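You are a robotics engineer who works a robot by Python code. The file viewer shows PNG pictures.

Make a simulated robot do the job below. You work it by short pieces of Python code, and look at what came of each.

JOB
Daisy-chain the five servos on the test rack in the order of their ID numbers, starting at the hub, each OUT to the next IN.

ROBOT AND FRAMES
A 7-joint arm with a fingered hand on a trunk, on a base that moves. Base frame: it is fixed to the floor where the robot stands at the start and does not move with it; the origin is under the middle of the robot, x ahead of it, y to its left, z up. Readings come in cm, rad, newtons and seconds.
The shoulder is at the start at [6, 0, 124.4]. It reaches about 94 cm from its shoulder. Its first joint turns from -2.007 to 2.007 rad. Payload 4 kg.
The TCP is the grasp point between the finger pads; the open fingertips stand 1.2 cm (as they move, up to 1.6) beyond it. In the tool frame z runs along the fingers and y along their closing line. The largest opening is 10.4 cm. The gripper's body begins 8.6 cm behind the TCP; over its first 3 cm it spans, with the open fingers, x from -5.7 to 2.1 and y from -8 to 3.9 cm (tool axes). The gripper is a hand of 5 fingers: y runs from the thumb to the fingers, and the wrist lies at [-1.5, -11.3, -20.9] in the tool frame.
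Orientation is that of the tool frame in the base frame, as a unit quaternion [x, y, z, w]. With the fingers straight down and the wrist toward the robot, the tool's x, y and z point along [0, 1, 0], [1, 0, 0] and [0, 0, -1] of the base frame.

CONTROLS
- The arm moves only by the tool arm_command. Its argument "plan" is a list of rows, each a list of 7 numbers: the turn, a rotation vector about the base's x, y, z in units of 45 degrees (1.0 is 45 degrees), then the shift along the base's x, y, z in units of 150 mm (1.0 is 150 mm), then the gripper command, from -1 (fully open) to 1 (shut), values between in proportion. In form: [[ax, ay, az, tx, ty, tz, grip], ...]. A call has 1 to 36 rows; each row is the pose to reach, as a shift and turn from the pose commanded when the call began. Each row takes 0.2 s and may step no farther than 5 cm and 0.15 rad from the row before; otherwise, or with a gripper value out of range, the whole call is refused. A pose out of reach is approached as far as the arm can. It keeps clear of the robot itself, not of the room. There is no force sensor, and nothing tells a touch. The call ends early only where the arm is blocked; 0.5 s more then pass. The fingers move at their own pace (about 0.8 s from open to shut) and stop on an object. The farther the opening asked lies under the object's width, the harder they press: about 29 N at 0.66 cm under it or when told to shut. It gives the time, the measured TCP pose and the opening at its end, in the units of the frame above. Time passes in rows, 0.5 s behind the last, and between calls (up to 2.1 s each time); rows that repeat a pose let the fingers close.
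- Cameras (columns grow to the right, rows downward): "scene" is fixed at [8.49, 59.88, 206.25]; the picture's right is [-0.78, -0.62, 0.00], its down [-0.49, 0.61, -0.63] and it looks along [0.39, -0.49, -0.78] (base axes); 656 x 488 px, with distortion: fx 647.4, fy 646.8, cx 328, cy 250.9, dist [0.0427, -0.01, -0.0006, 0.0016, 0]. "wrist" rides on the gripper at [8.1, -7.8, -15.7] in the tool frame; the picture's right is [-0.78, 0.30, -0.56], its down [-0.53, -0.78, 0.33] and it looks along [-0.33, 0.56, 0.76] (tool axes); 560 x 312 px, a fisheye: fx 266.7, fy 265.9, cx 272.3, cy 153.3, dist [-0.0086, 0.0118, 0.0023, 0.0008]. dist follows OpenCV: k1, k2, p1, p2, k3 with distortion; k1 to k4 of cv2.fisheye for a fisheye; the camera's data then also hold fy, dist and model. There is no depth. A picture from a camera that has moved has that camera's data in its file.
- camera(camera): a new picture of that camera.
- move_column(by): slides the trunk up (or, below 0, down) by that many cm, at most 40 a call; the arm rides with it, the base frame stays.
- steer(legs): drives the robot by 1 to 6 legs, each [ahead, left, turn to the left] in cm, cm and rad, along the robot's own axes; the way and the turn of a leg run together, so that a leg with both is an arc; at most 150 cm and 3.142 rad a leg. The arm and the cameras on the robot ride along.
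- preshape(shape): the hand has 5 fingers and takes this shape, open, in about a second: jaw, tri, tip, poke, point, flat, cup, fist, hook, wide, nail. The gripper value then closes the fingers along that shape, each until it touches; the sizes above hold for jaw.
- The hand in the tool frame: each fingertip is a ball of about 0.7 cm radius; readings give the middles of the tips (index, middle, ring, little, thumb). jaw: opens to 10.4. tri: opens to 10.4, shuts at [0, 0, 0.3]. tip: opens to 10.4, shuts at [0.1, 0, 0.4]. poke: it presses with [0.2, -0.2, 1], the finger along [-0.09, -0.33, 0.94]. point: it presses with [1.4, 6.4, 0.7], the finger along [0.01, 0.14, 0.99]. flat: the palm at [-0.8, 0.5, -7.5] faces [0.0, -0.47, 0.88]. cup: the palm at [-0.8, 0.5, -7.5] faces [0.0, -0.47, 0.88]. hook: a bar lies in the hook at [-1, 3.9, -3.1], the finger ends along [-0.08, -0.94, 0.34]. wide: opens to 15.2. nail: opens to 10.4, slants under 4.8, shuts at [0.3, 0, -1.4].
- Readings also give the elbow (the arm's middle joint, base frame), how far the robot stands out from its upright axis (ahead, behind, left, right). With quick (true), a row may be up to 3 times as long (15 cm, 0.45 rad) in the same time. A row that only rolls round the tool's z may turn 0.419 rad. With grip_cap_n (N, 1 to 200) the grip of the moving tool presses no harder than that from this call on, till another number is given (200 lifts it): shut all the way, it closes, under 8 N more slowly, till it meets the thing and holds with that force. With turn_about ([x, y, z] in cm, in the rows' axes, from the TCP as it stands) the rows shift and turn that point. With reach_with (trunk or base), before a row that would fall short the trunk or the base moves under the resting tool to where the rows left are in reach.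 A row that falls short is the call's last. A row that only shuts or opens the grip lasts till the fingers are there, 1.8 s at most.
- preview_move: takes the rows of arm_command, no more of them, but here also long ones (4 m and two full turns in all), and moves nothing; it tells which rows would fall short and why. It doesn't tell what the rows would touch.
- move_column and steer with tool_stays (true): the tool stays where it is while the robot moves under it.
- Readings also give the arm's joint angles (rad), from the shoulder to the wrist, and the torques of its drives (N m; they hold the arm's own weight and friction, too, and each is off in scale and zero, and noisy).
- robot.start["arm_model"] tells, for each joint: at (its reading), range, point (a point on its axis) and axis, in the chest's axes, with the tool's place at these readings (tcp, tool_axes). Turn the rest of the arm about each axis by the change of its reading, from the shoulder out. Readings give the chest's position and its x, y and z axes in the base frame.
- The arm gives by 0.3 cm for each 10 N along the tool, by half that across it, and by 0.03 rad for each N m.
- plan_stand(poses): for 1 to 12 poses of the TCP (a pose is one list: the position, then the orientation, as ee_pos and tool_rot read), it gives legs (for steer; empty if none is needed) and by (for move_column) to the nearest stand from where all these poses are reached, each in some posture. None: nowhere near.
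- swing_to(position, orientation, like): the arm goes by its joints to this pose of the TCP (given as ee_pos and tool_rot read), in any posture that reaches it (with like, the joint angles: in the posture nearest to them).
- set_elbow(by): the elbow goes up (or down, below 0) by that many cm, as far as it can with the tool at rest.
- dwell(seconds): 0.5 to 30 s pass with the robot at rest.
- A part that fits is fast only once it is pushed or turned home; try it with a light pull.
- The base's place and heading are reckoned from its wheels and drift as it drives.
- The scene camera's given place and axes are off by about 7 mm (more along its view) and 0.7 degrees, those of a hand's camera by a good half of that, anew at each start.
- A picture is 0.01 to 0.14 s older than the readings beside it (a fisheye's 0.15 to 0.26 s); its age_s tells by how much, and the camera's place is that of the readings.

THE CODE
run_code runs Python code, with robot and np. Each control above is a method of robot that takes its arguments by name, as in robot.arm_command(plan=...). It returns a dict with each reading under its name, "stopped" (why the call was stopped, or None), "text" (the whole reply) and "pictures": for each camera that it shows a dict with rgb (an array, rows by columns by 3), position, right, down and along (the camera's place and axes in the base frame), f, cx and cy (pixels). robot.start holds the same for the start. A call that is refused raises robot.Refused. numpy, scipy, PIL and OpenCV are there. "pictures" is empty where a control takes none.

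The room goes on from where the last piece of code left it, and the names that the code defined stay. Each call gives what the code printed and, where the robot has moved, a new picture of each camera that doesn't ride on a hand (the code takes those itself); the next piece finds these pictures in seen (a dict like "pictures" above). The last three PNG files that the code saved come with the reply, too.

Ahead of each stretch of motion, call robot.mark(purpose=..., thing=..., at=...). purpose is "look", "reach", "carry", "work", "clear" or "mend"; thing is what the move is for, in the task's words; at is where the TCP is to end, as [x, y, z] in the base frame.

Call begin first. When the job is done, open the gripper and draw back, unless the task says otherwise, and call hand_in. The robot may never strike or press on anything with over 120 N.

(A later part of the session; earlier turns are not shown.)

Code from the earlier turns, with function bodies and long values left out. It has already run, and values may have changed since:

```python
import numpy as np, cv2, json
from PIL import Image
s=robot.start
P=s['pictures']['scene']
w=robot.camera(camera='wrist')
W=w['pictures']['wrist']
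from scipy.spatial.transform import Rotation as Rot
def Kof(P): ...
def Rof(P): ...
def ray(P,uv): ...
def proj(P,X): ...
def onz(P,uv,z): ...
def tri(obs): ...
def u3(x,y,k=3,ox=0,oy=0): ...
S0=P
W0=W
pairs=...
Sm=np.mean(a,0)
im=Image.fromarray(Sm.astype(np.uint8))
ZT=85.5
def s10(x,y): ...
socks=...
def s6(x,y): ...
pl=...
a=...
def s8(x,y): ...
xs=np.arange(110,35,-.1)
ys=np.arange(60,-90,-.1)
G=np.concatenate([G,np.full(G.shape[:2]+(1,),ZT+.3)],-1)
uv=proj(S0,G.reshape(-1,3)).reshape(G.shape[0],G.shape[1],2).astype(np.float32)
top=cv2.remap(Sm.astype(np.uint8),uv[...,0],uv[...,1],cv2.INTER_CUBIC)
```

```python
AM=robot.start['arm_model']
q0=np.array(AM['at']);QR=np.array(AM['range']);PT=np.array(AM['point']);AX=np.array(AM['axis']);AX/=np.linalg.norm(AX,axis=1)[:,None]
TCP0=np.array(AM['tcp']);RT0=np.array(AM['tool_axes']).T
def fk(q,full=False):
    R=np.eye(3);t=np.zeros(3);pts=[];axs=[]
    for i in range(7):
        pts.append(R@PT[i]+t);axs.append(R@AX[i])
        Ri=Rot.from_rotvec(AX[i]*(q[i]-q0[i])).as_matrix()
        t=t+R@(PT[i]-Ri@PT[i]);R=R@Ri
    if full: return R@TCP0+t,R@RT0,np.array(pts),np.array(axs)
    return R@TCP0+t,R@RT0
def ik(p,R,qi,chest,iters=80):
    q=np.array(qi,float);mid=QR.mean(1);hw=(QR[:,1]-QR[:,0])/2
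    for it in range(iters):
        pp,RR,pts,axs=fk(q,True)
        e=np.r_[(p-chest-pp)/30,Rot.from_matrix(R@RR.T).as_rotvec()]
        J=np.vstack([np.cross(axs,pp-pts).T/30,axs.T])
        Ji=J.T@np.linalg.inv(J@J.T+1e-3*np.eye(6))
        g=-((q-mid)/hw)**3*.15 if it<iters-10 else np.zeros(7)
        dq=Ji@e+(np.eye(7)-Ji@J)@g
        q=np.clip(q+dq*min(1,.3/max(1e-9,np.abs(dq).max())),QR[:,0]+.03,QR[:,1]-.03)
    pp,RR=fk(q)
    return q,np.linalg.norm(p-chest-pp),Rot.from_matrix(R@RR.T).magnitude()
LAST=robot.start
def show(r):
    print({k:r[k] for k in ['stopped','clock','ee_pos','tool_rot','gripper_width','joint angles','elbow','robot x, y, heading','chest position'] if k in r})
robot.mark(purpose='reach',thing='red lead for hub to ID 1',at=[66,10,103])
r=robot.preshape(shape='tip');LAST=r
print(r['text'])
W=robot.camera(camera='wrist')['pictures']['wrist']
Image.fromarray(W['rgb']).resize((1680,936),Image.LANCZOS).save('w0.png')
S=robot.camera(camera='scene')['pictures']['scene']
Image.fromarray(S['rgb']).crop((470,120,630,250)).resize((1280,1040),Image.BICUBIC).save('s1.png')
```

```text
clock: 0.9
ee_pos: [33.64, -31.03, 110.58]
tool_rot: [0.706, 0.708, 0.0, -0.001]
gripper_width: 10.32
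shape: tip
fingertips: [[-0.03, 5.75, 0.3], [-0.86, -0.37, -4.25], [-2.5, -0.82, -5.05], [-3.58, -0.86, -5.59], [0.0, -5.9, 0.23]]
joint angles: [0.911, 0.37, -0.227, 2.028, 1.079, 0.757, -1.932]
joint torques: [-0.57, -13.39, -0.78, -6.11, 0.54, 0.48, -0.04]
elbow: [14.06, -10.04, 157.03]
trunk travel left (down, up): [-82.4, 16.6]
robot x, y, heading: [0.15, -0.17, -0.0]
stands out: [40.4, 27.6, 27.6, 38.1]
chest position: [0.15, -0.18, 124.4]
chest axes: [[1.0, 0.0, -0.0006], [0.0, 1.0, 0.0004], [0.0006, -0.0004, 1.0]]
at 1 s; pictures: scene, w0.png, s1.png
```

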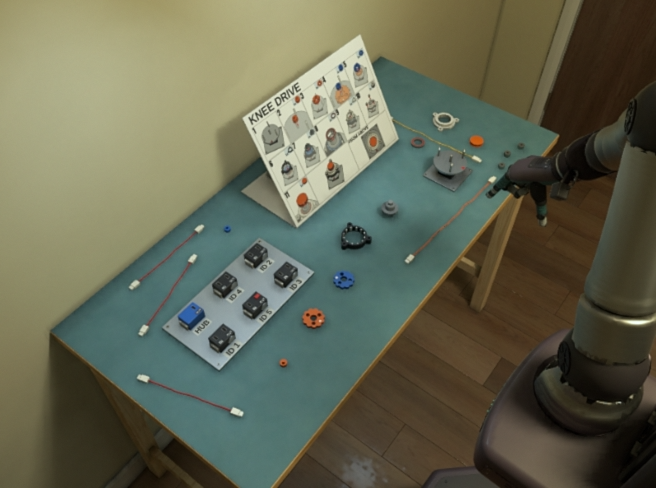

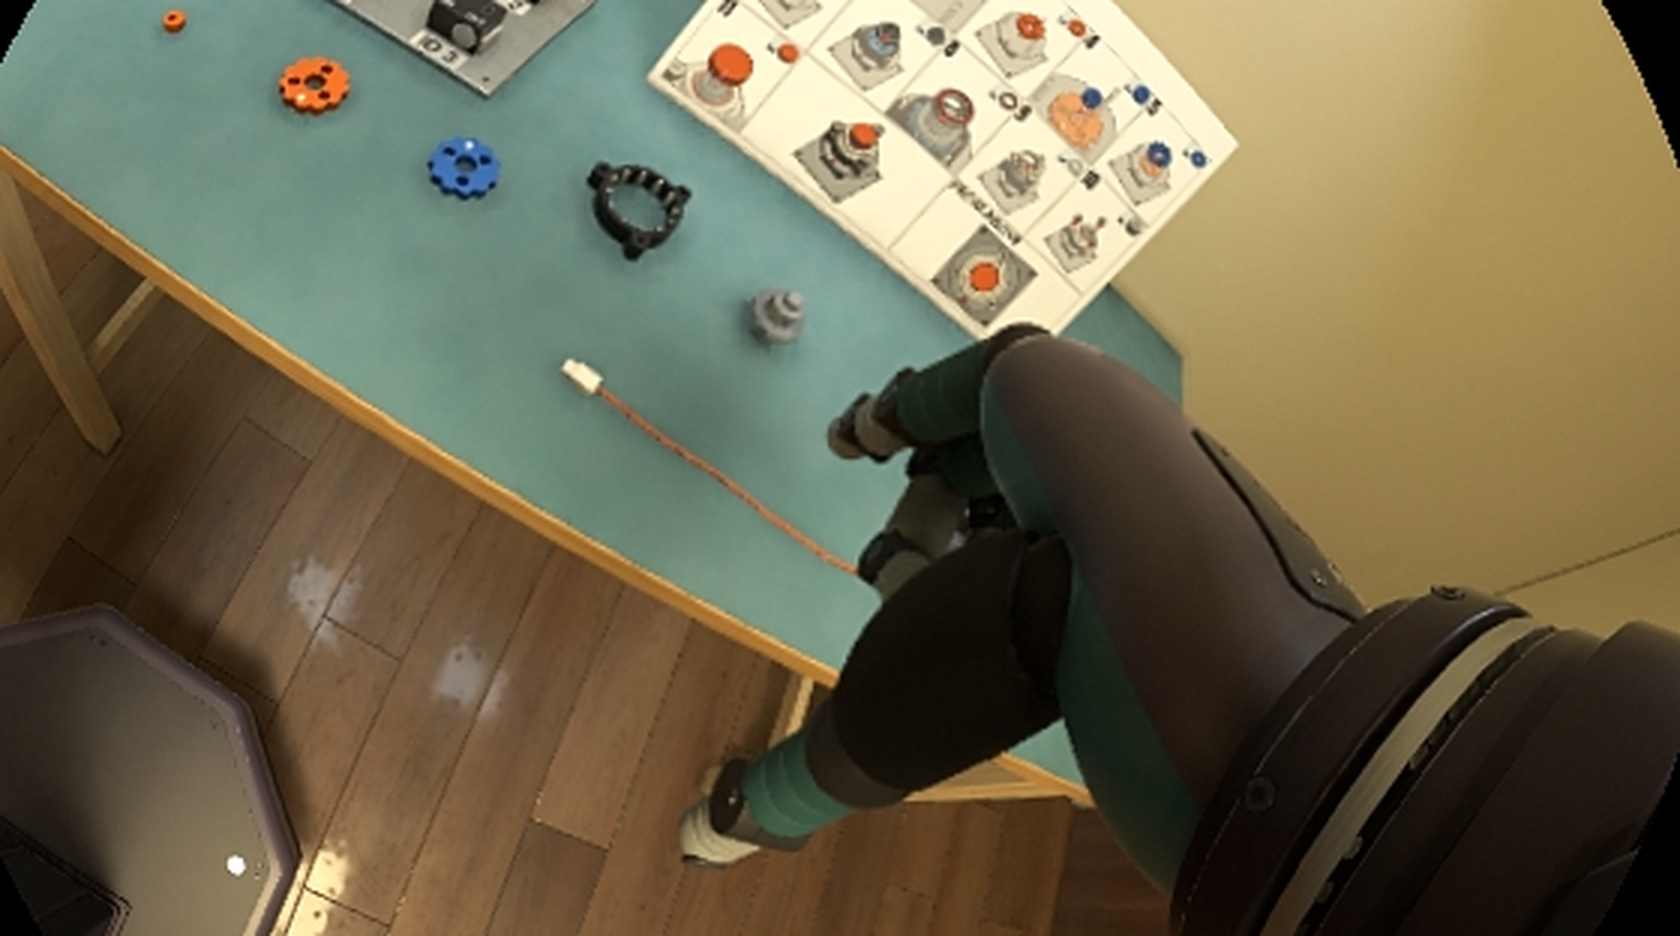

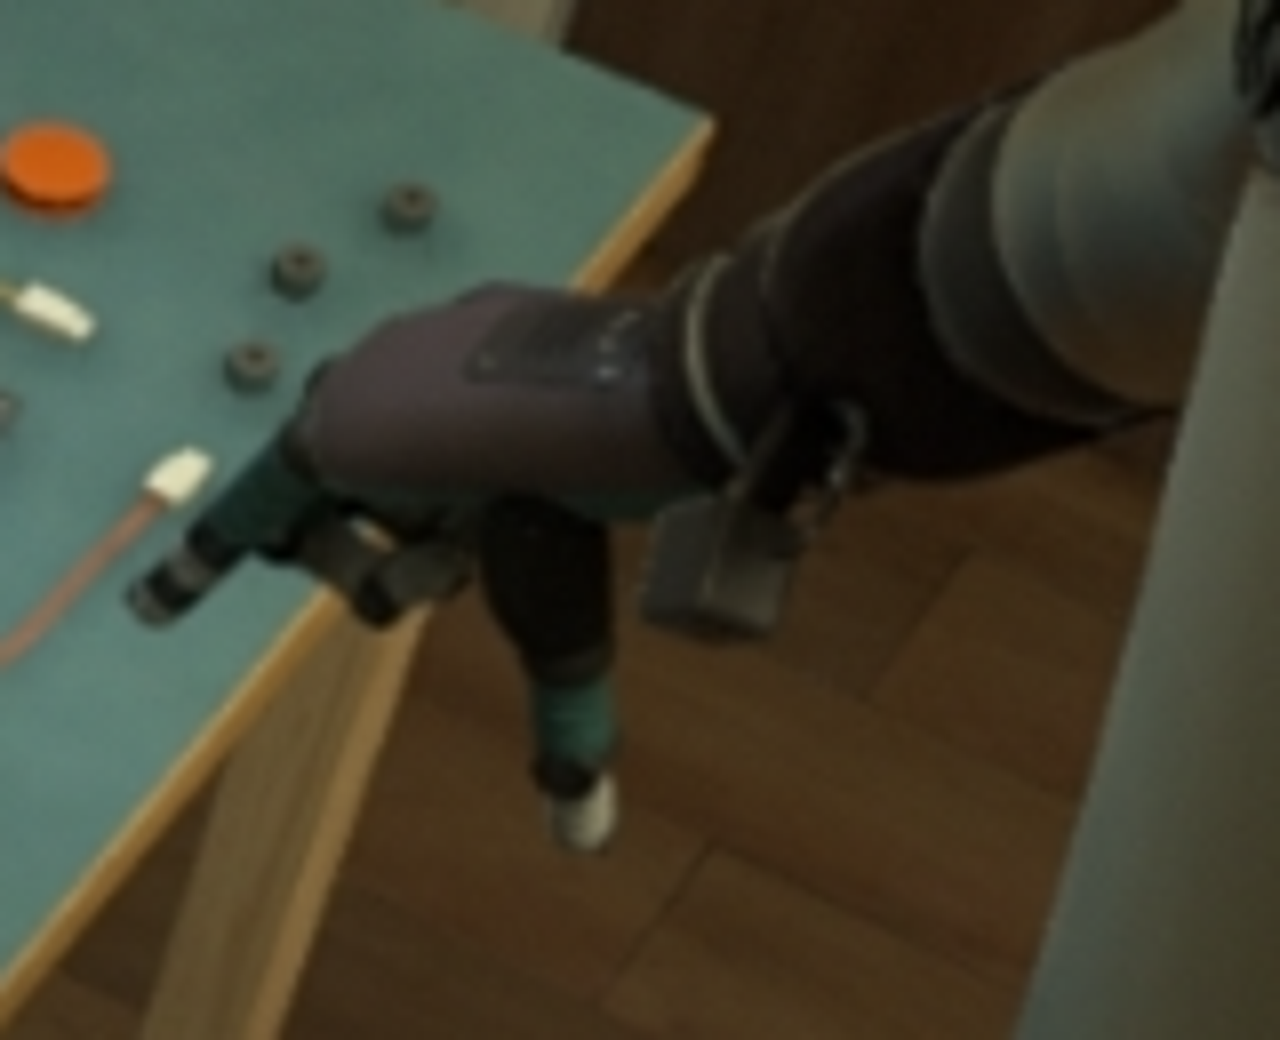

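```python
RD=np.array([[0,1,0],[1,0,0],[0,0,-1.]]).T
def RT(yaw,tilt):
    # tilt>0: index/camera side down (fingers point to the little-finger side); tilt<0: little-finger side down
    return Rot.from_euler('z',yaw,degrees=True).as_matrix()@Rot.from_euler('x',-tilt,degrees=True).as_matrix()@RD
print(RT(0,45))
tests={'ins hub-':((80,16.6,90),0,-45),'ins hub+':((80,16.6,90),0,50),'ins3-':((71,-4.7,90),0,-45),'ins3+':((71,-4.7,90),0,50),
'A1':((97,-1.5,86.3),0,45),'A2':((96.5,19,86.3),0,-38),'B1':((91.5,6,86.3),17,45),'B2':((85.5,26,86.3),17,-38),'C1 o2':((77,34,86.3),109,45),'C2 o2':((57,27.5,86.3),-71,45),'C1 o1':((77,34,86.3),-71,-38),'C2 o1':((57,27.5,86.3),109,-38),
'O near o1':((51.5,-26,86.3),0,-38),'O far o2':((49.5,-59,86.3),0,45),'Y o2':((57,-65,86.3),-90,45),'Y o1':((57,-65,86.3),90,-38)}
rng=np.random.default_rng(0)
for ch in [(0,0,124.4),(10,0,124.4),(10,0,114.4)]:
    print(ch)
    for k,(p,y,t) in tests.items():
        q,ep,er=ik(np.array(p),RT(y,t),q0,np.array(ch))
        print('  ',k,q,round(ep,1),round(er,2),fk(q,True)[2][3]+ch)
```

```text
[[ 0.    1.    0.  ]
 [ 0.71  0.   -0.71]
 [-0.71  0.   -0.71]]
(0, 0, 124.4)
   ins hub- [ 0.13  1.58  0.41  0.67  0.94  0.47 -0.75] 0.0 0.0 [ 40.63  -4.39 124.07]
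   ins hub+ [-0.56  2.    0.54  0.06  1.62 -1.16 -2.8 ] 18.6 0.44 [ 32.87  16.84 109.71]
   ins3- [ 0.59  1.46  0.44  1.02  0.93  0.64 -1.08] 0.0 0.0 [ 34.83 -19.27 128.38]
   ins3+ [-0.21  1.33 -0.03  1.18  1.48 -0.79 -1.86] 0.0 0.0 [ 39.17   7.03 132.79]
   A1 [-0.39  2.1   0.7   0.06  1.82 -1.03 -2.97] 42.7 0.63 [ 33.83  11.45 106.66]
   A2 [ 0.07  2.15 -0.43  0.06  0.75  0.97  0.42] 44.9 0.92 [ 35.11  -1.89 105.21]
   B1 [-0.37  2.    0.76  0.06  1.7  -0.74 -2.97] 25.2 0.36 [ 35.66  11.46 109.94]
   B2 [-0.09  2.13 -0.15  0.06  0.82  1.04 -0.06] 32.5 0.69 [ 35.53   2.77 105.97]
   C1 o2 [-0.18  1.71  0.51  0.44  0.66  0.62 -2.67] 0.0 0.0 [ 39.99   6.34 119.54]
   C2 o2 [-0.87  2.27  0.6   0.06  1.95 -1.98 -2.3 ] 30.5 1.06 [ 23.18  20.47 101.85]
   C1 o1 [-0.59  1.85  0.65  0.12  1.47 -1.08 -0.56] 1.4 0.01 [ 33.9   18.79 114.91]
   C2 o1 [-0.42  2.16  0.35  0.06  0.4   1.98 -1.19] 24.0 0.54 [ 32.45  11.83 104.88]
   O near o1 [ 1.02  1.38  0.24  1.22  0.91  0.87 -1.45] 0.0 0.0 [ 24.03 -29.18 130.96]
   O far o2 [ 0.39  1.84 -1.27  1.09  2.77  0.72 -2.51] 0.0 0.0 [ 37.14 -12.8  115.22]
   Y o2 [ 1.26  1.94 -1.51  0.06  0.34  1.98  1.2 ] 55.7 1.24 [ 15.96 -31.04 111.85]
   Y o1 [ 1.05  2.51 -0.32  0.06  0.27  1.98 -1.78] 71.3 0.76 [ 16.16 -17.94  96.2 ]
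(10, 0, 124.4)
   ins hub- [ 0.47  1.53  0.83  1.26  1.07  0.11 -1.35] 0.0 0.0 [ 47.06 -15.87 125.71]
   ins hub+ [-0.41  1.51  0.34  0.79  1.54 -1.2  -2.09] 0.0 0.0 [ 48.    13.85 126.55]
   ins3- [ 0.82  1.36  0.55  1.44  1.05  0.5  -1.42] 0.0 0.0 [ 39.15 -25.08 131.74]
   ins3+ [-0.53  1.25 -0.39  1.59  1.48 -0.6  -1.42] 0.0 0.0 [ 44.54  16.86 135.5 ]
   A1 [-0.31  2.05  0.7   0.06  1.66 -0.86 -2.97] 25.6 0.49 [ 45.42   9.64 108.22]
   A2 [-0.06  1.94 -0.14  0.06  0.87  0.69 -0.1 ] 10.8 0.21 [ 48.53   1.98 111.88]
   B1 [-0.16  1.61  0.3   0.63  1.39 -0.67 -2.3 ] 0.0 0.0 [ 50.45   5.51 122.99]
   B2 [-0.06  1.65  0.3   0.55  0.86  0.59 -0.75] 0.0 0.0 [ 50.73   2.21 121.62]
   C1 o2 [-0.86  1.7  -1.03  1.11  2.54  1.15 -2.97] 0.0 0.01 [ 38.57  26.35 120.03]
   C2 o2 [-0.63  1.84  0.88  0.18  1.86 -1.98 -1.43] 3.0 0.13 [ 43.18  19.96 115.2 ]
   C1 o1 [-0.61  1.53  0.3   0.85  1.63 -1.06 -0.06] 0.0 0.0 [ 44.66  19.95 125.99]
   C2 o1 [-0.17  1.62  0.52  0.69  0.12  1.46 -1.41] 0.0 0.0 [ 50.35   6.01 122.62]
   O near o1 [ 1.15  1.3   0.17  1.47  0.97  0.89 -1.69] 0.0 0.0 [ 29.54 -30.77 133.9 ]
   O far o2 [ 0.44  1.81 -1.2   1.33  2.83  0.96 -2.71] 0.1 0.0 [ 46.73 -14.35 116.16]
   Y o2 [ 1.22  1.93 -1.49  0.06  0.36  1.98  1.09] 43.6 1.15 [ 27.11 -30.71 112.03]
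   Y o1 [ 1.16  2.45 -0.37  0.06  0.23  1.98 -2.  ] 62.6 0.62 [ 24.89 -20.37  97.44]
(10, 0, 114.4)
   ins hub- [ 0.44  1.24  0.73  1.39  1.1   0.17 -1.13] 0.0 0.0 [ 45.88 -13.94 125.89]
   ins hub+ [-0.38  1.28  0.36  0.95  1.59 -1.24 -2.16] 0.0 0.0 [ 47.12  12.38 124.35]
   ins3- [ 0.79  1.08  0.49  1.57  1.11  0.58 -1.28] 0.0 0.0 [ 37.72 -21.75 130.99]
   ins3+ [-0.48  0.97 -0.33  1.71  1.53 -0.64 -1.65] 0.0 0.0 [ 41.42  13.39 134.33]
   A1 [-0.29  1.84  0.9   0.06  1.43 -0.91 -2.97] 17.4 0.33 [ 48.24   9.62 105.01]
   A2 [-0.07  1.74 -0.1   0.06  0.82  0.74 -0.08] 2.7 0.05 [ 50.33   2.5  108.53]
   B1 [-0.11  1.37  0.36  0.84  1.43 -0.72 -2.37] 0.0 0.0 [ 50.     3.77 121.42]
   B2 [-0.04  1.39  0.28  0.78  0.85  0.58 -0.69] 0.0 0.0 [ 50.32   1.38 120.69]
   C1 o2 [-0.85  1.41 -0.93  1.27  2.28  1.14 -2.97] 0.0 0.01 [ 38.57  26.1  120.14]
   C2 o2 [-0.57  1.5   0.5   0.57  2.31 -1.98 -1.34] 2.3 0.1 [ 45.36  18.81 116.8 ]
   C1 o1 [-0.57  1.29  0.34  1.03  1.67 -1.11 -0.12] 0.0 0.0 [ 44.24  18.17 124.1 ]
   C2 o1 [-0.1   1.4   0.61  0.89  0.09  1.48 -1.31] 0.0 0.0 [ 50.25   3.42 120.29]
   O near o1 [ 1.12  1.03  0.12  1.61  0.99  0.98 -1.6 ] 0.0 0.0 [ 29.09 -26.96 132.37]
   O far o2 [ 0.4   1.62 -1.26  1.47  2.63  1.03 -2.62] 0.0 0.0 [ 48.16 -13.47 112.84]
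   Y o2 [ 1.17  1.83 -1.38  0.06  0.34  1.98  0.92] 37.9 1.03 [ 29.26 -31.06 105.52]
   Y o1 [ 1.13  2.33 -0.32  0.06  0.23  1.98 -2.02] 59.1 0.52 [ 26.86 -22.9   90.37]
at 1 s; pictures: none, as the robot has not moved
```

```python
for v in [(1425,1370),(1470,1220),(1610,1040),(1700,990),(1440,1420)]:
    print(v,[onz(S0,u3(*v),z)[0] for z in (100,105,110)])
print('base',onz(S0,u3(1300,1420),25),onz(S0,u3(1420,1402),25))
print('leg',onz(S0,u3(1432,930),0),onz(S0,u3(470,1425),0))
print(proj(S0,[[6,0,114.4],[6,0,124.4],[6,0,108]])*3)
for v in [(100,605),(250,715),(300,860)]: print('base w',onz(W0,u3(*v),25),onz(W0,u3(*v),30))
print('leg w',onz(W0,u3(103,450),0), onz(W0,u3(150,290),20))
for ch in [(16,0,116.4),(18,0,116.4)]:
    print(ch)
    for k,(p,y,t) in tests.items():
        q,ep,er=ik(np.array(p),RT(y,t),q0,np.array(ch))
        print('  ',k,q,round(ep,1),round(er,2),fk(q,True)[2][3]+ch)
```

```text
(1425, 1370) [array([ 15.28,  12.18, 100.  ]), array([ 14.96,  14.42, 105.  ]), array([ 14.64,  16.67, 110.  ])]
(1470, 1220) [array([ 17.8 ,   2.71, 100.  ]), array([ 17.36,   5.4 , 105.  ]), array([ 16.92,   8.09, 110.  ])]
(1610, 1040) [array([ 17.07, -13.39, 100.  ]), array([ 16.67,  -9.94, 105.  ]), array([ 16.26,  -6.49, 110.  ])]
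(1700, 990) [array([ 14.36, -20.26, 100.  ]), array([ 14.08, -16.49, 105.  ]), array([ 13.81, -12.72, 110.  ])]
(1440, 1420) [array([ 13.23,  14.09, 100.  ]), array([ 13.  ,  16.25, 105.  ]), array([ 12.78,  18.4 , 110.  ])]
base [[ 26.7  -10.03  25.  ]] [[ 18.88 -18.53  25.  ]]
leg [[ 50.02 -82.86   0.  ]] [[97.78 35.72  0.  ]]
[[1755.89 1191.55]
 [1821.5  1095.43]
 [1719.14 1245.6 ]]
base w [[24.72 10.73 25.  ]] [[24.78  9.06 30.  ]]
base w [[ 24.16 -12.09  25.  ]] [[ 24.25 -12.63  30.  ]]
base w [[ 11.82 -24.79  25.  ]] [[ 12.52 -24.7   30.  ]]
leg w [[43.71 33.    0.  ]] [[62.69 34.41 20.  ]]
(16, 0, 116.4)
   ins hub- [ 0.16  1.05  0.23  1.61  1.96  0.53 -1.67] 0.0 0.0 [ 51.83  -4.76 133.93]
   ins hub+ [-0.45  1.19  0.25  1.21  1.65 -1.2  -1.96] 0.0 0.0 [ 51.13  14.27 129.42]
   ins3- [ 0.89  1.07  0.5   1.75  1.23  0.56 -1.53] 0.0 0.0 [ 41.19 -23.8  133.29]
   ins3+ [-0.75  1.04 -0.58  1.89  1.48 -0.49 -1.35] 0.0 0.0 [ 43.98  20.59 134.19]
   A1 [-0.04  1.51  0.49  0.64  1.42 -0.94 -2.39] 0.0 0.0 [ 56.81   1.34 118.74]
   A2 [ 0.02  1.43  0.25  0.75  0.9   0.41 -0.58] 0.0 0.0 [ 56.57  -0.53 121.31]
   B1 [-0.28  1.24  0.01  1.15  1.46 -0.6  -1.99] 0.0 0.0 [ 53.75   9.12 127.79]
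   B2 [ 0.09  1.32  0.48  1.12  0.89  0.37 -0.93] 0.0 0.0 [ 55.67  -3.14 125.08]
   C1 o2 [-1.07  1.53 -1.1   1.49  2.52  1.29 -2.97] 0.0 0.0 [ 38.72  30.72 117.75]
   C2 o2 [-0.48  1.45  0.69  0.89  2.26 -1.98 -1.08] 0.3 0.01 [ 52.72  16.15 120.5 ]
   C1 o1 [-0.67  1.23  0.23  1.23  1.72 -1.07  0.06] 0.0 0.0 [ 47.64  20.66 128.18]
   C2 o1 [-0.05  1.34  0.62  1.18  0.1   1.27 -1.33] 0.0 0.0 [ 55.92   1.72 124.51]
   O near o1 [ 1.19  1.05  0.06  1.69  1.    1.01 -1.75] 0.0 0.0 [ 33.2  -28.04 133.99]
   O far o2 [ 0.47  1.65 -1.24  1.54  2.69  1.15 -2.73] 0.0 0.0 [ 53.02 -15.76 113.71]
   Y o2 [ 1.07  1.84 -1.28  0.06  0.23  1.81  0.76] 26.7 0.73 [ 38.03 -29.56 107.  ]
   Y o1 [ 1.19  2.31 -0.36  0.06  0.19  1.98 -2.16] 54.5 0.46 [ 31.43 -24.    92.83]
(18, 0, 116.4)
   ins hub- [ 0.08  1.01  0.12  1.69  2.05  0.61 -1.69] 0.0 0.0 [ 53.42  -2.29 135.1 ]
   ins hub+ [-0.48  1.15  0.22  1.28  1.66 -1.19 -1.91] 0.0 0.0 [ 52.28  14.86 130.58]
   ins3- [ 0.91  1.04  0.48  1.81  1.28  0.58 -1.6 ] 0.0 0.0 [ 42.43 -23.88 134.02]
   ins3+ [-0.86  1.07 -0.68  1.96  1.47 -0.42 -1.25] 0.0 0.0 [ 44.    23.37 133.09]
   A1 [-0.04  1.43  0.4   0.8   1.45 -0.92 -2.27] 0.0 0.0 [ 58.52   1.41 121.45]
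   A2 [ 0.07  1.38  0.34  0.89  0.91  0.33 -0.69] 0.0 0.0 [ 58.21  -2.37 122.98]
   B1 [-0.36  1.2  -0.11  1.25  1.46 -0.55 -1.88] 0.0 0.0 [ 54.54  11.44 128.96]
   B2 [ 0.15  1.31  0.55  1.21  0.89  0.31 -1.  ] 0.0 0.0 [ 57.31  -4.95 125.62]
   C1 o2 [-1.13  1.55 -1.13  1.56  2.56  1.32 -2.97] 0.0 0.0 [ 38.85  31.69 117.21]
   C2 o2 [-0.45  1.44  0.75  0.98  2.25 -1.98 -1.  ] 0.0 0.0 [ 55.11  15.29 120.84]
   C1 o1 [-0.72  1.2   0.19  1.29  1.75 -1.06  0.11] 0.0 0.0 [ 48.46  21.5  129.15]
   C2 o1 [-0.04  1.31  0.62  1.27  0.1   1.21 -1.33] 0.0 0.0 [ 57.7    1.28 125.46]
   O near o1 [ 1.21  1.04  0.03  1.72  1.    1.03 -1.79] 0.0 0.0 [ 34.56 -28.11 134.28]
   O far o2 [ 0.5   1.64 -1.23  1.57  2.69  1.19 -2.77] 0.0 0.0 [ 54.56 -16.69 113.97]
   Y o2 [ 1.03  1.84 -1.17  0.06  0.14  1.63  0.69] 20.6 0.51 [ 41.42 -28.78 107.04]
   Y o1 [ 1.22  2.3  -0.37  0.06  0.18  1.98 -2.2 ] 52.8 0.43 [ 33.04 -24.5   93.2 ]
at 1 s; pictures: none, as the robot has not moved
```

```python
import pickle
def pose(r): return np.array(r['ee_pos'],float),Rot.from_quat(r['tool_rot']).as_matrix()
CMD=list(pose(LAST));GRIP=-1.
def gw(w): return float(np.clip(1-2*w/10.4,-1,1))
def rows_for(wps,step=4.0,rstep=.13,ease=True):
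    # wps: list of (p,R,grip[,step])
    p0,R0=CMD;pa,Ra,ga=p0,R0,GRIP;rows=[]
    for w in wps:
        p,R,g=w[:3];st=w[3] if len(w)>3 else step
        p=pa if p is None else np.array(p,float);R=Ra if R is None else R;g=ga if g is None else g
        rv=Rot.from_matrix(R@Ra.T).as_rotvec()
        n=max(1,int(np.ceil(max(np.linalg.norm(p-pa)/st,np.linalg.norm(rv)/rstep)-1e-6)))
        for i in range(1,n+1):
            s=i/n;Ri=Rot.from_rotvec(rv*s).as_matrix()@Ra
            rows.append(list(Rot.from_matrix(Ri@R0.T).as_rotvec()/(np.pi/4))+list((pa+(p-pa)*s-p0)/15)+[ga+(g-ga)*s])
        pa,Ra,ga=p,R,g
    return [[float(x) for x in r] for r in rows],pa,Ra,ga
def go(wps,quiet=False,step=4.0,rstep=.13,**kw):
    global LAST,CMD,GRIP
    rows,p,R,g=rows_for(wps,step,rstep)
    assert len(rows)<=36,len(rows)
    r=robot.arm_command(plan=rows,**kw);LAST=r;GRIP=g
    pm,Rm=pose(r)
    if r['stopped']: print('STOPPED',r['stopped'],r['text']);CMD=[pm,Rm]
    else: CMD=[p,R]
    if not quiet: print('t',r['clock'],'n',len(rows),'pos',pm,'err',pm-p,'roterr',np.degrees(Rot.from_matrix(Rm@R.T).as_rotvec()),'w',r['gripper_width'],'q',np.array(r['joint angles']),'tips',r['fingertips'][0],r['fingertips'][4],'chest',r['chest position'])
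    return r
def pv(wps,**kw):
    rows,p,R,g=rows_for(wps,**kw);print(len(rows),robot.preview_move(plan=rows)['text'])
SH={}
def shot(name,n=6,k=3,save=True):
    a=[robot.camera(camera='wrist') for i in range(n)]
    W=dict(a[-1]['pictures']['wrist']);W['rgb']=np.mean([x['pictures']['wrist']['rgb'].astype(float) for x in a[-max(1,n-1):]],0)
    src=a[-1] if 'ee_pos' in a[-1] else LAST
    W['tp'],W['tR']=pose(src);W['tips']=np.array(src['fingertips']);W['cmd']=(CMD[0].copy(),CMD[1].copy());W['q']=np.array(src['joint angles'])
    SH[name]=W
    if save: Image.fromarray(W['rgb'].astype(np.uint8)).resize((560*k,312*k),Image.BICUBIC).save('w_'+name+'.png')
    return W
def crop(W,c,hw,hh,k,fn=None,gam=1.):
    x0,y0=int(round(c[0]-hw)),int(round(c[1]-hh))
    a=(255*(np.clip(W['rgb'],0,255)/255.)**gam).astype(np.uint8)
    im=Image.fromarray(a).crop((x0,y0,x0+2*hw,y0+2*hh)).resize((2*hw*k,2*hh*k),Image.BICUBIC)
    if fn: im.save(fn);print(fn,'origin',x0,y0,'k',k)
    return im
robot.mark(purpose='reach',thing='red lead for hub to ID 1',at=[50.6,-31,102.6])
r=robot.steer(legs=[[17,0,0]]);show(r)
r=robot.move_column(by=-8);show(r);LAST=r;CMD=list(pose(r))
shot('a0',save=False)
robot.mark(purpose='look',thing='sockets on the test rack',at=[74,-8,95])
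go([((66,-16,101),None,gw(5)),((74,-8,95),RT(0,0),gw(2.8))])
W=shot('a1')
print(robot.camera(camera='wrist').keys())
```

```text
{'stopped': None, 'clock': 2.8, 'ee_pos': [50.71, -31.06, 110.57], 'tool_rot': [0.706, 0.708, 0.0, -0.001], 'gripper_width': 10.38, 'joint angles': [0.911, 0.37, -0.227, 2.026, 1.077, 0.757, -1.932], 'elbow': [30.72, -9.73, 157.18], 'robot x, y, heading': [16.87, -0.25, 0.007], 'chest position': [17.06, -0.09, 124.47]}
{'stopped': None, 'clock': 4.3, 'ee_pos': [50.63, -31.04, 102.85], 'tool_rot': [0.706, 0.708, 0.0, 0.0], 'gripper_width': 10.38, 'joint angles': [0.911, 0.368, -0.229, 2.025, 1.075, 0.761, -1.929], 'elbow': [30.87, -9.84, 148.98], 'robot x, y, heading': [16.89, -0.25, 0.007], 'chest position': [17.01, 0.02, 116.38]}
t 7.1 n 10 pos [74.16 -8.02 94.97] err [ 0.16 -0.02 -0.03] roterr [-0.08 -0.08  0.16] w 2.82 q [ 0.64  0.7   0.51  1.9   1.39 -0.12 -1.76] tips [-0.02, 2.12, 0.38] [-0.02, -2.23, 0.37] chest [17.2, -0.06, 116.4]
dict_keys(['stopped', 'text', 'taken', 'pictures'])
at 7 s; pictures: scene, w_a1.png
```

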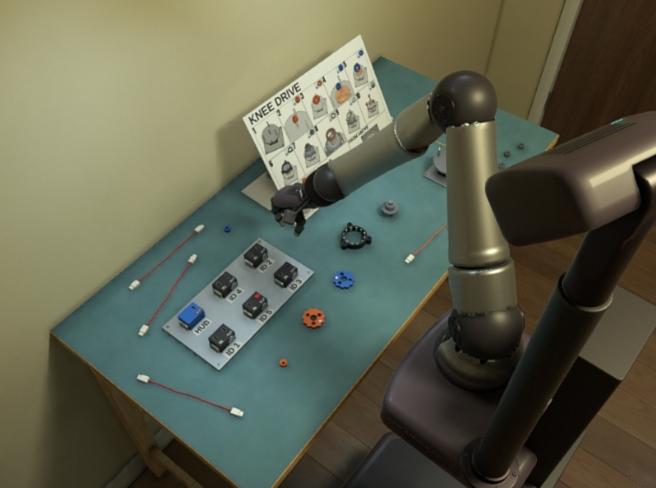

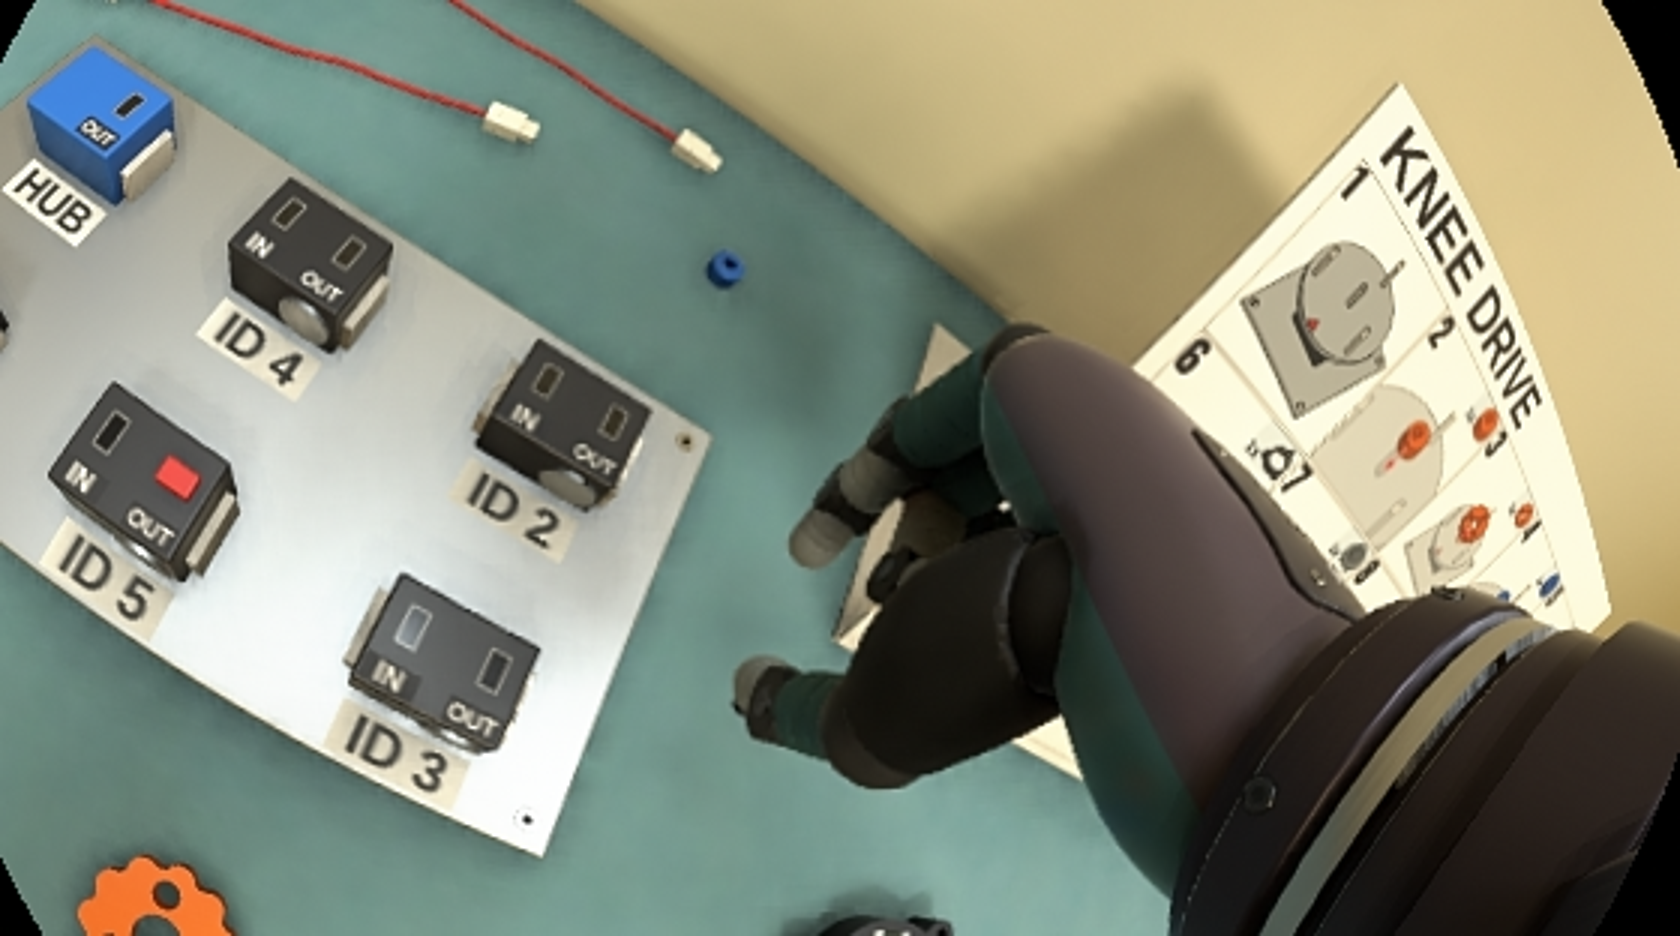

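```python
W=shot('a1',n=12,save=False)
crop(W,(205,45),55,22,14,'c1.png',gam=1.6)
crop(W,(148,220),45,40,14,'c2.png',gam=.8)
crop(W,(70,105),70,80,9,'c3.png',gam=.7)
print(W['position'],W['tp'],W['tR'].T@(W['position']-W['tp']),W['tR'].T@Rof(W))
print(LAST['text'])
```

```text
c1.png origin 150 23 k 14
c2.png origin 103 180 k 14
c3.png origin 0 25 k 9
[ 66.34   0.08 110.64] [74.16 -8.02 94.97] [  8.1   -7.77 -15.69] [[-0.78 -0.53 -0.34]
 [ 0.29 -0.78  0.55]
 [-0.56  0.33  0.76]]
clock: 7.1
ee_pos: [74.16, -8.02, 94.97]
tool_rot: [0.706, 0.708, 0.0, 0.001]
gripper_width: 2.82
shape: tip
fingertips: [[-0.02, 2.12, 0.38], [-1.0, -0.4, -4.7], [-2.59, -0.71, -5.52], [-3.6, -0.76, -6.08], [-0.02, -2.23, 0.37]]
joint angles: [0.639, 0.698, 0.506, 1.899, 1.386, -0.119, -1.763]
joint torques: [-0.5, -16.58, 1.16, -5.37, -0.17, 0.19, 0.04]
elbow: [41.34, -13.27, 143.39]
joints allow a turn about the tool's z of: [6.109, -3.316]
trunk travel left (down, up): [-74.4, 24.6]
robot x, y, heading: [16.89, -0.25, 0.007]
stands out: [61.8, 27.6, 27.6, 27.6]
chest position: [17.2, -0.06, 116.4]
chest axes: [[1.0, -0.0006, -0.0014], [0.0006, 1.0, 0.0001], [0.0014, -0.0001, 1.0]]
at 7 s; pictures: c1.png, c2.png, c3.png
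```

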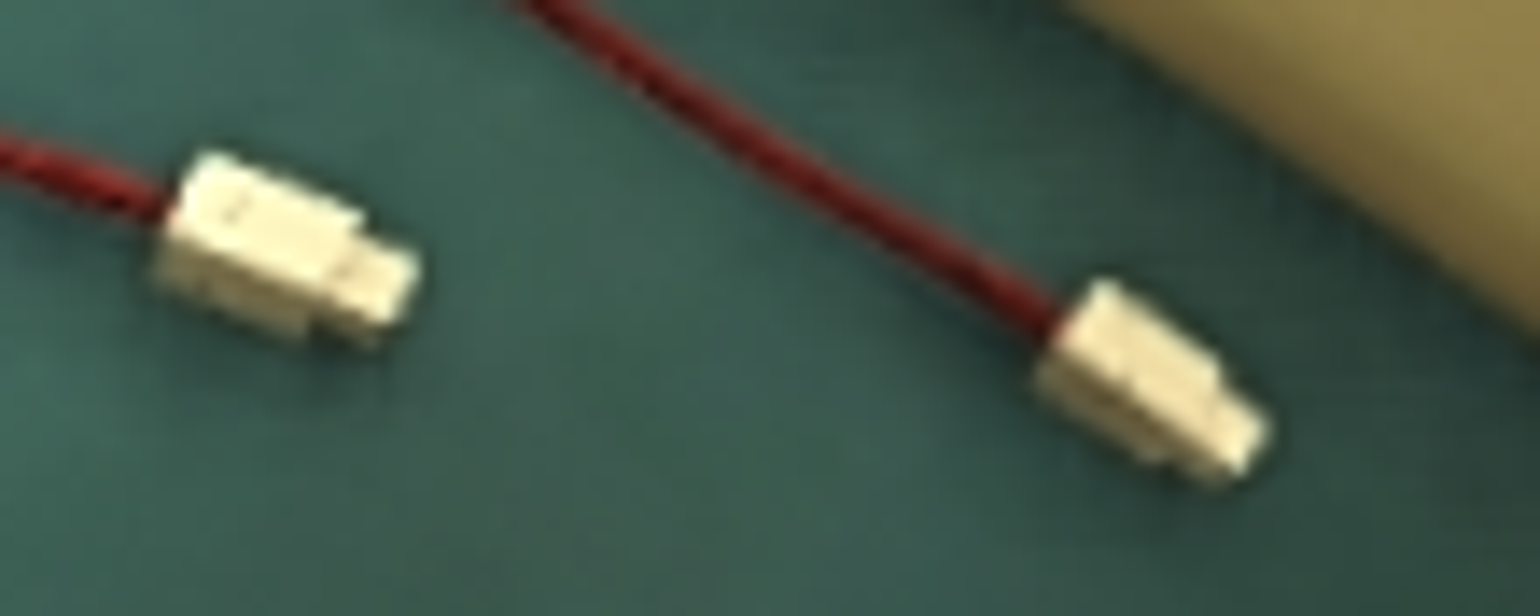

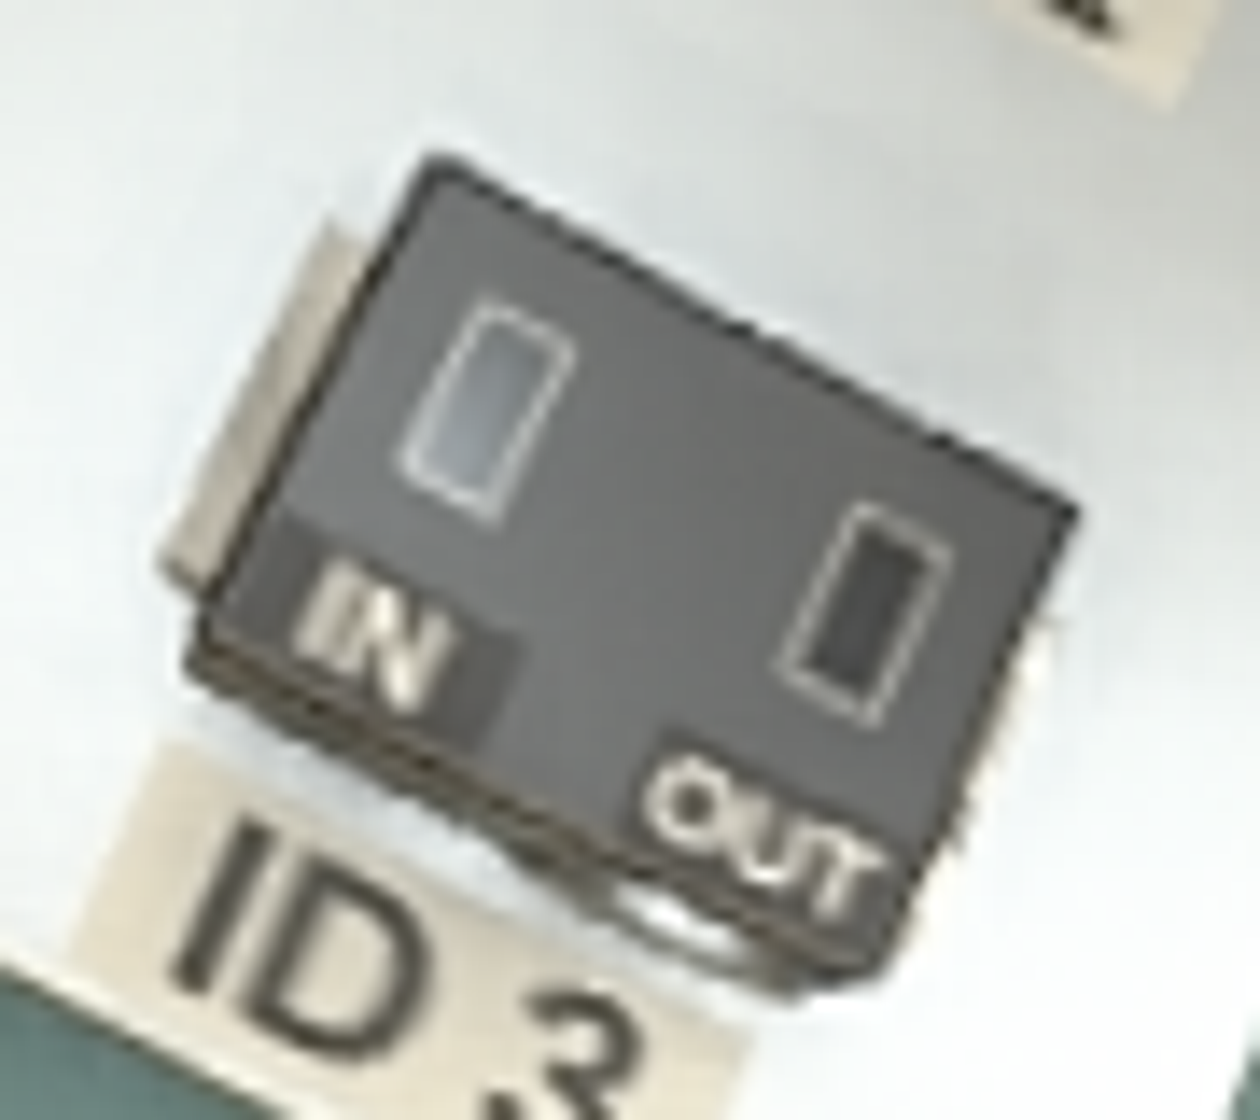

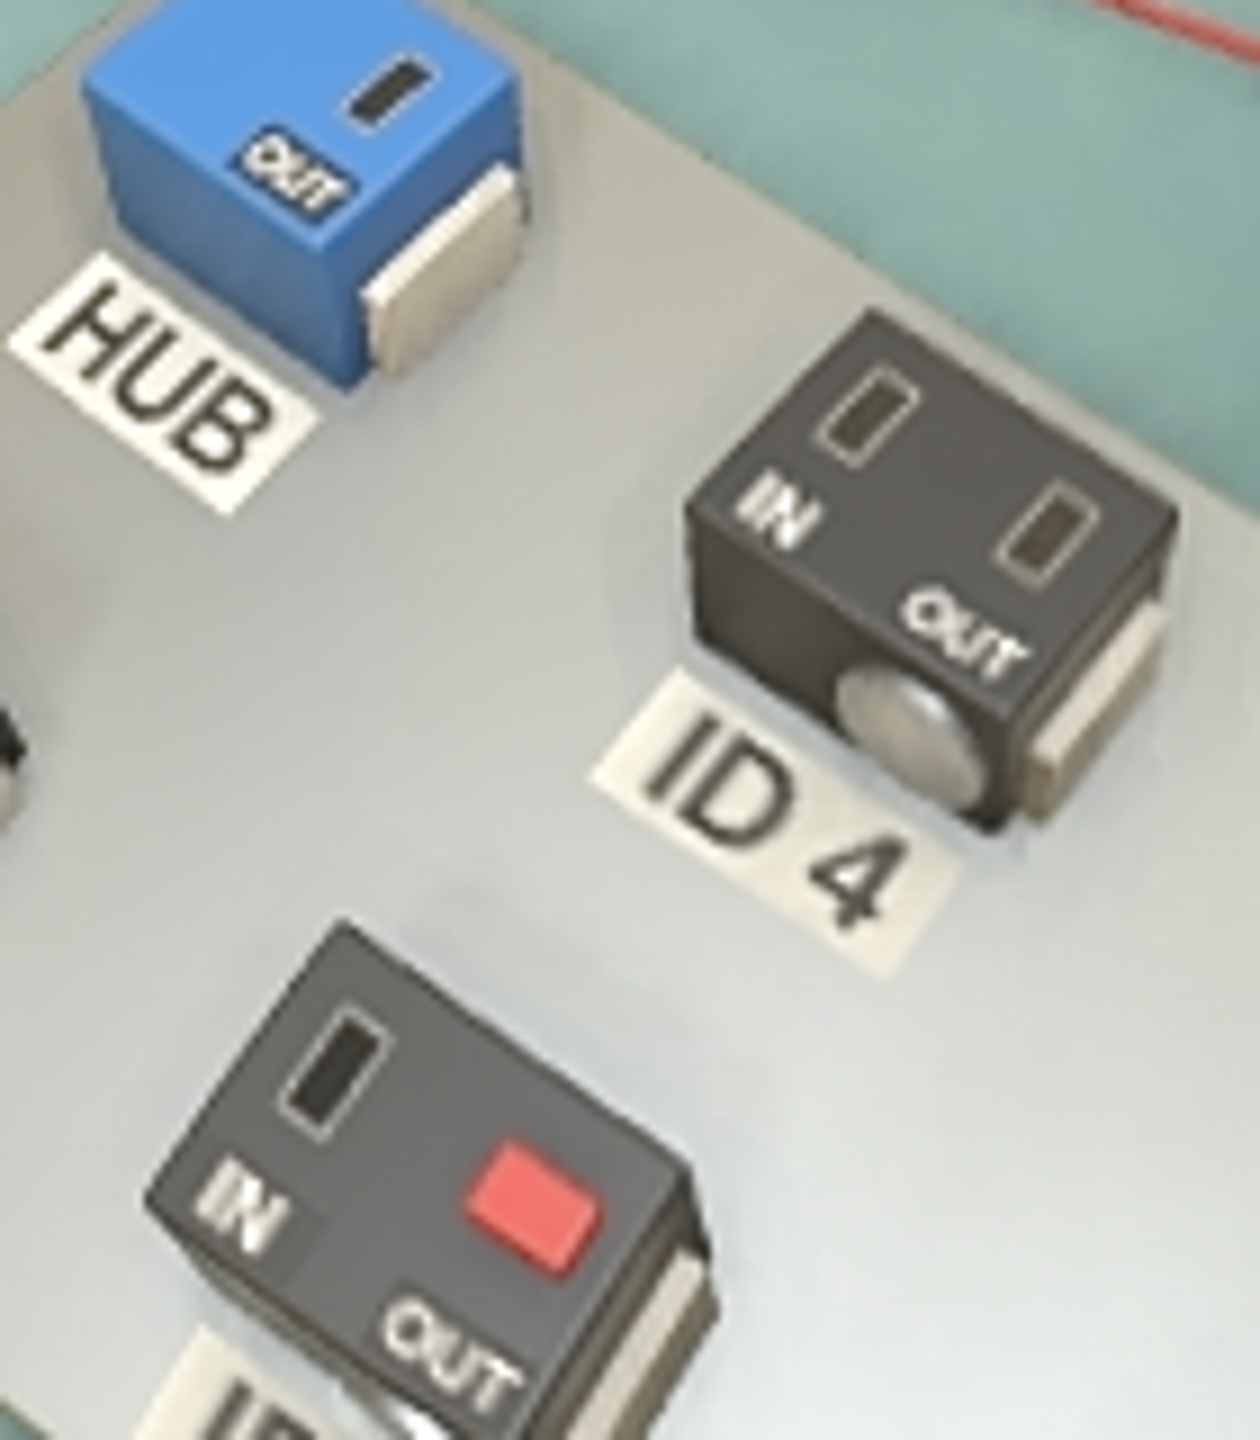

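```python
robot.mark(purpose='look',thing='hub and ID 1 sockets',at=[77,10,94])
go([((77,10,94),RT(0,0),None)])
W=shot('a2',n=10)
crop(W,proj(W,[76,17,89])[0],75,85,8,'c1.png',gam=.8)
```

```text
t 8.8 n 5 pos [76.96 10.05 93.87] err [-0.04  0.05 -0.13] roterr [-0.16  0.    0.  ] w 2.88 q [ 0.31  0.83  0.67  1.81  1.37 -0.49 -1.51] tips [-0.02, 2.12, 0.38] [-0.02, -2.23, 0.37] chest [17.16, 0.1, 116.31]
c1.png origin 90 95 k 8
at 9 s; pictures: scene, w_a2.png, c1.png
```

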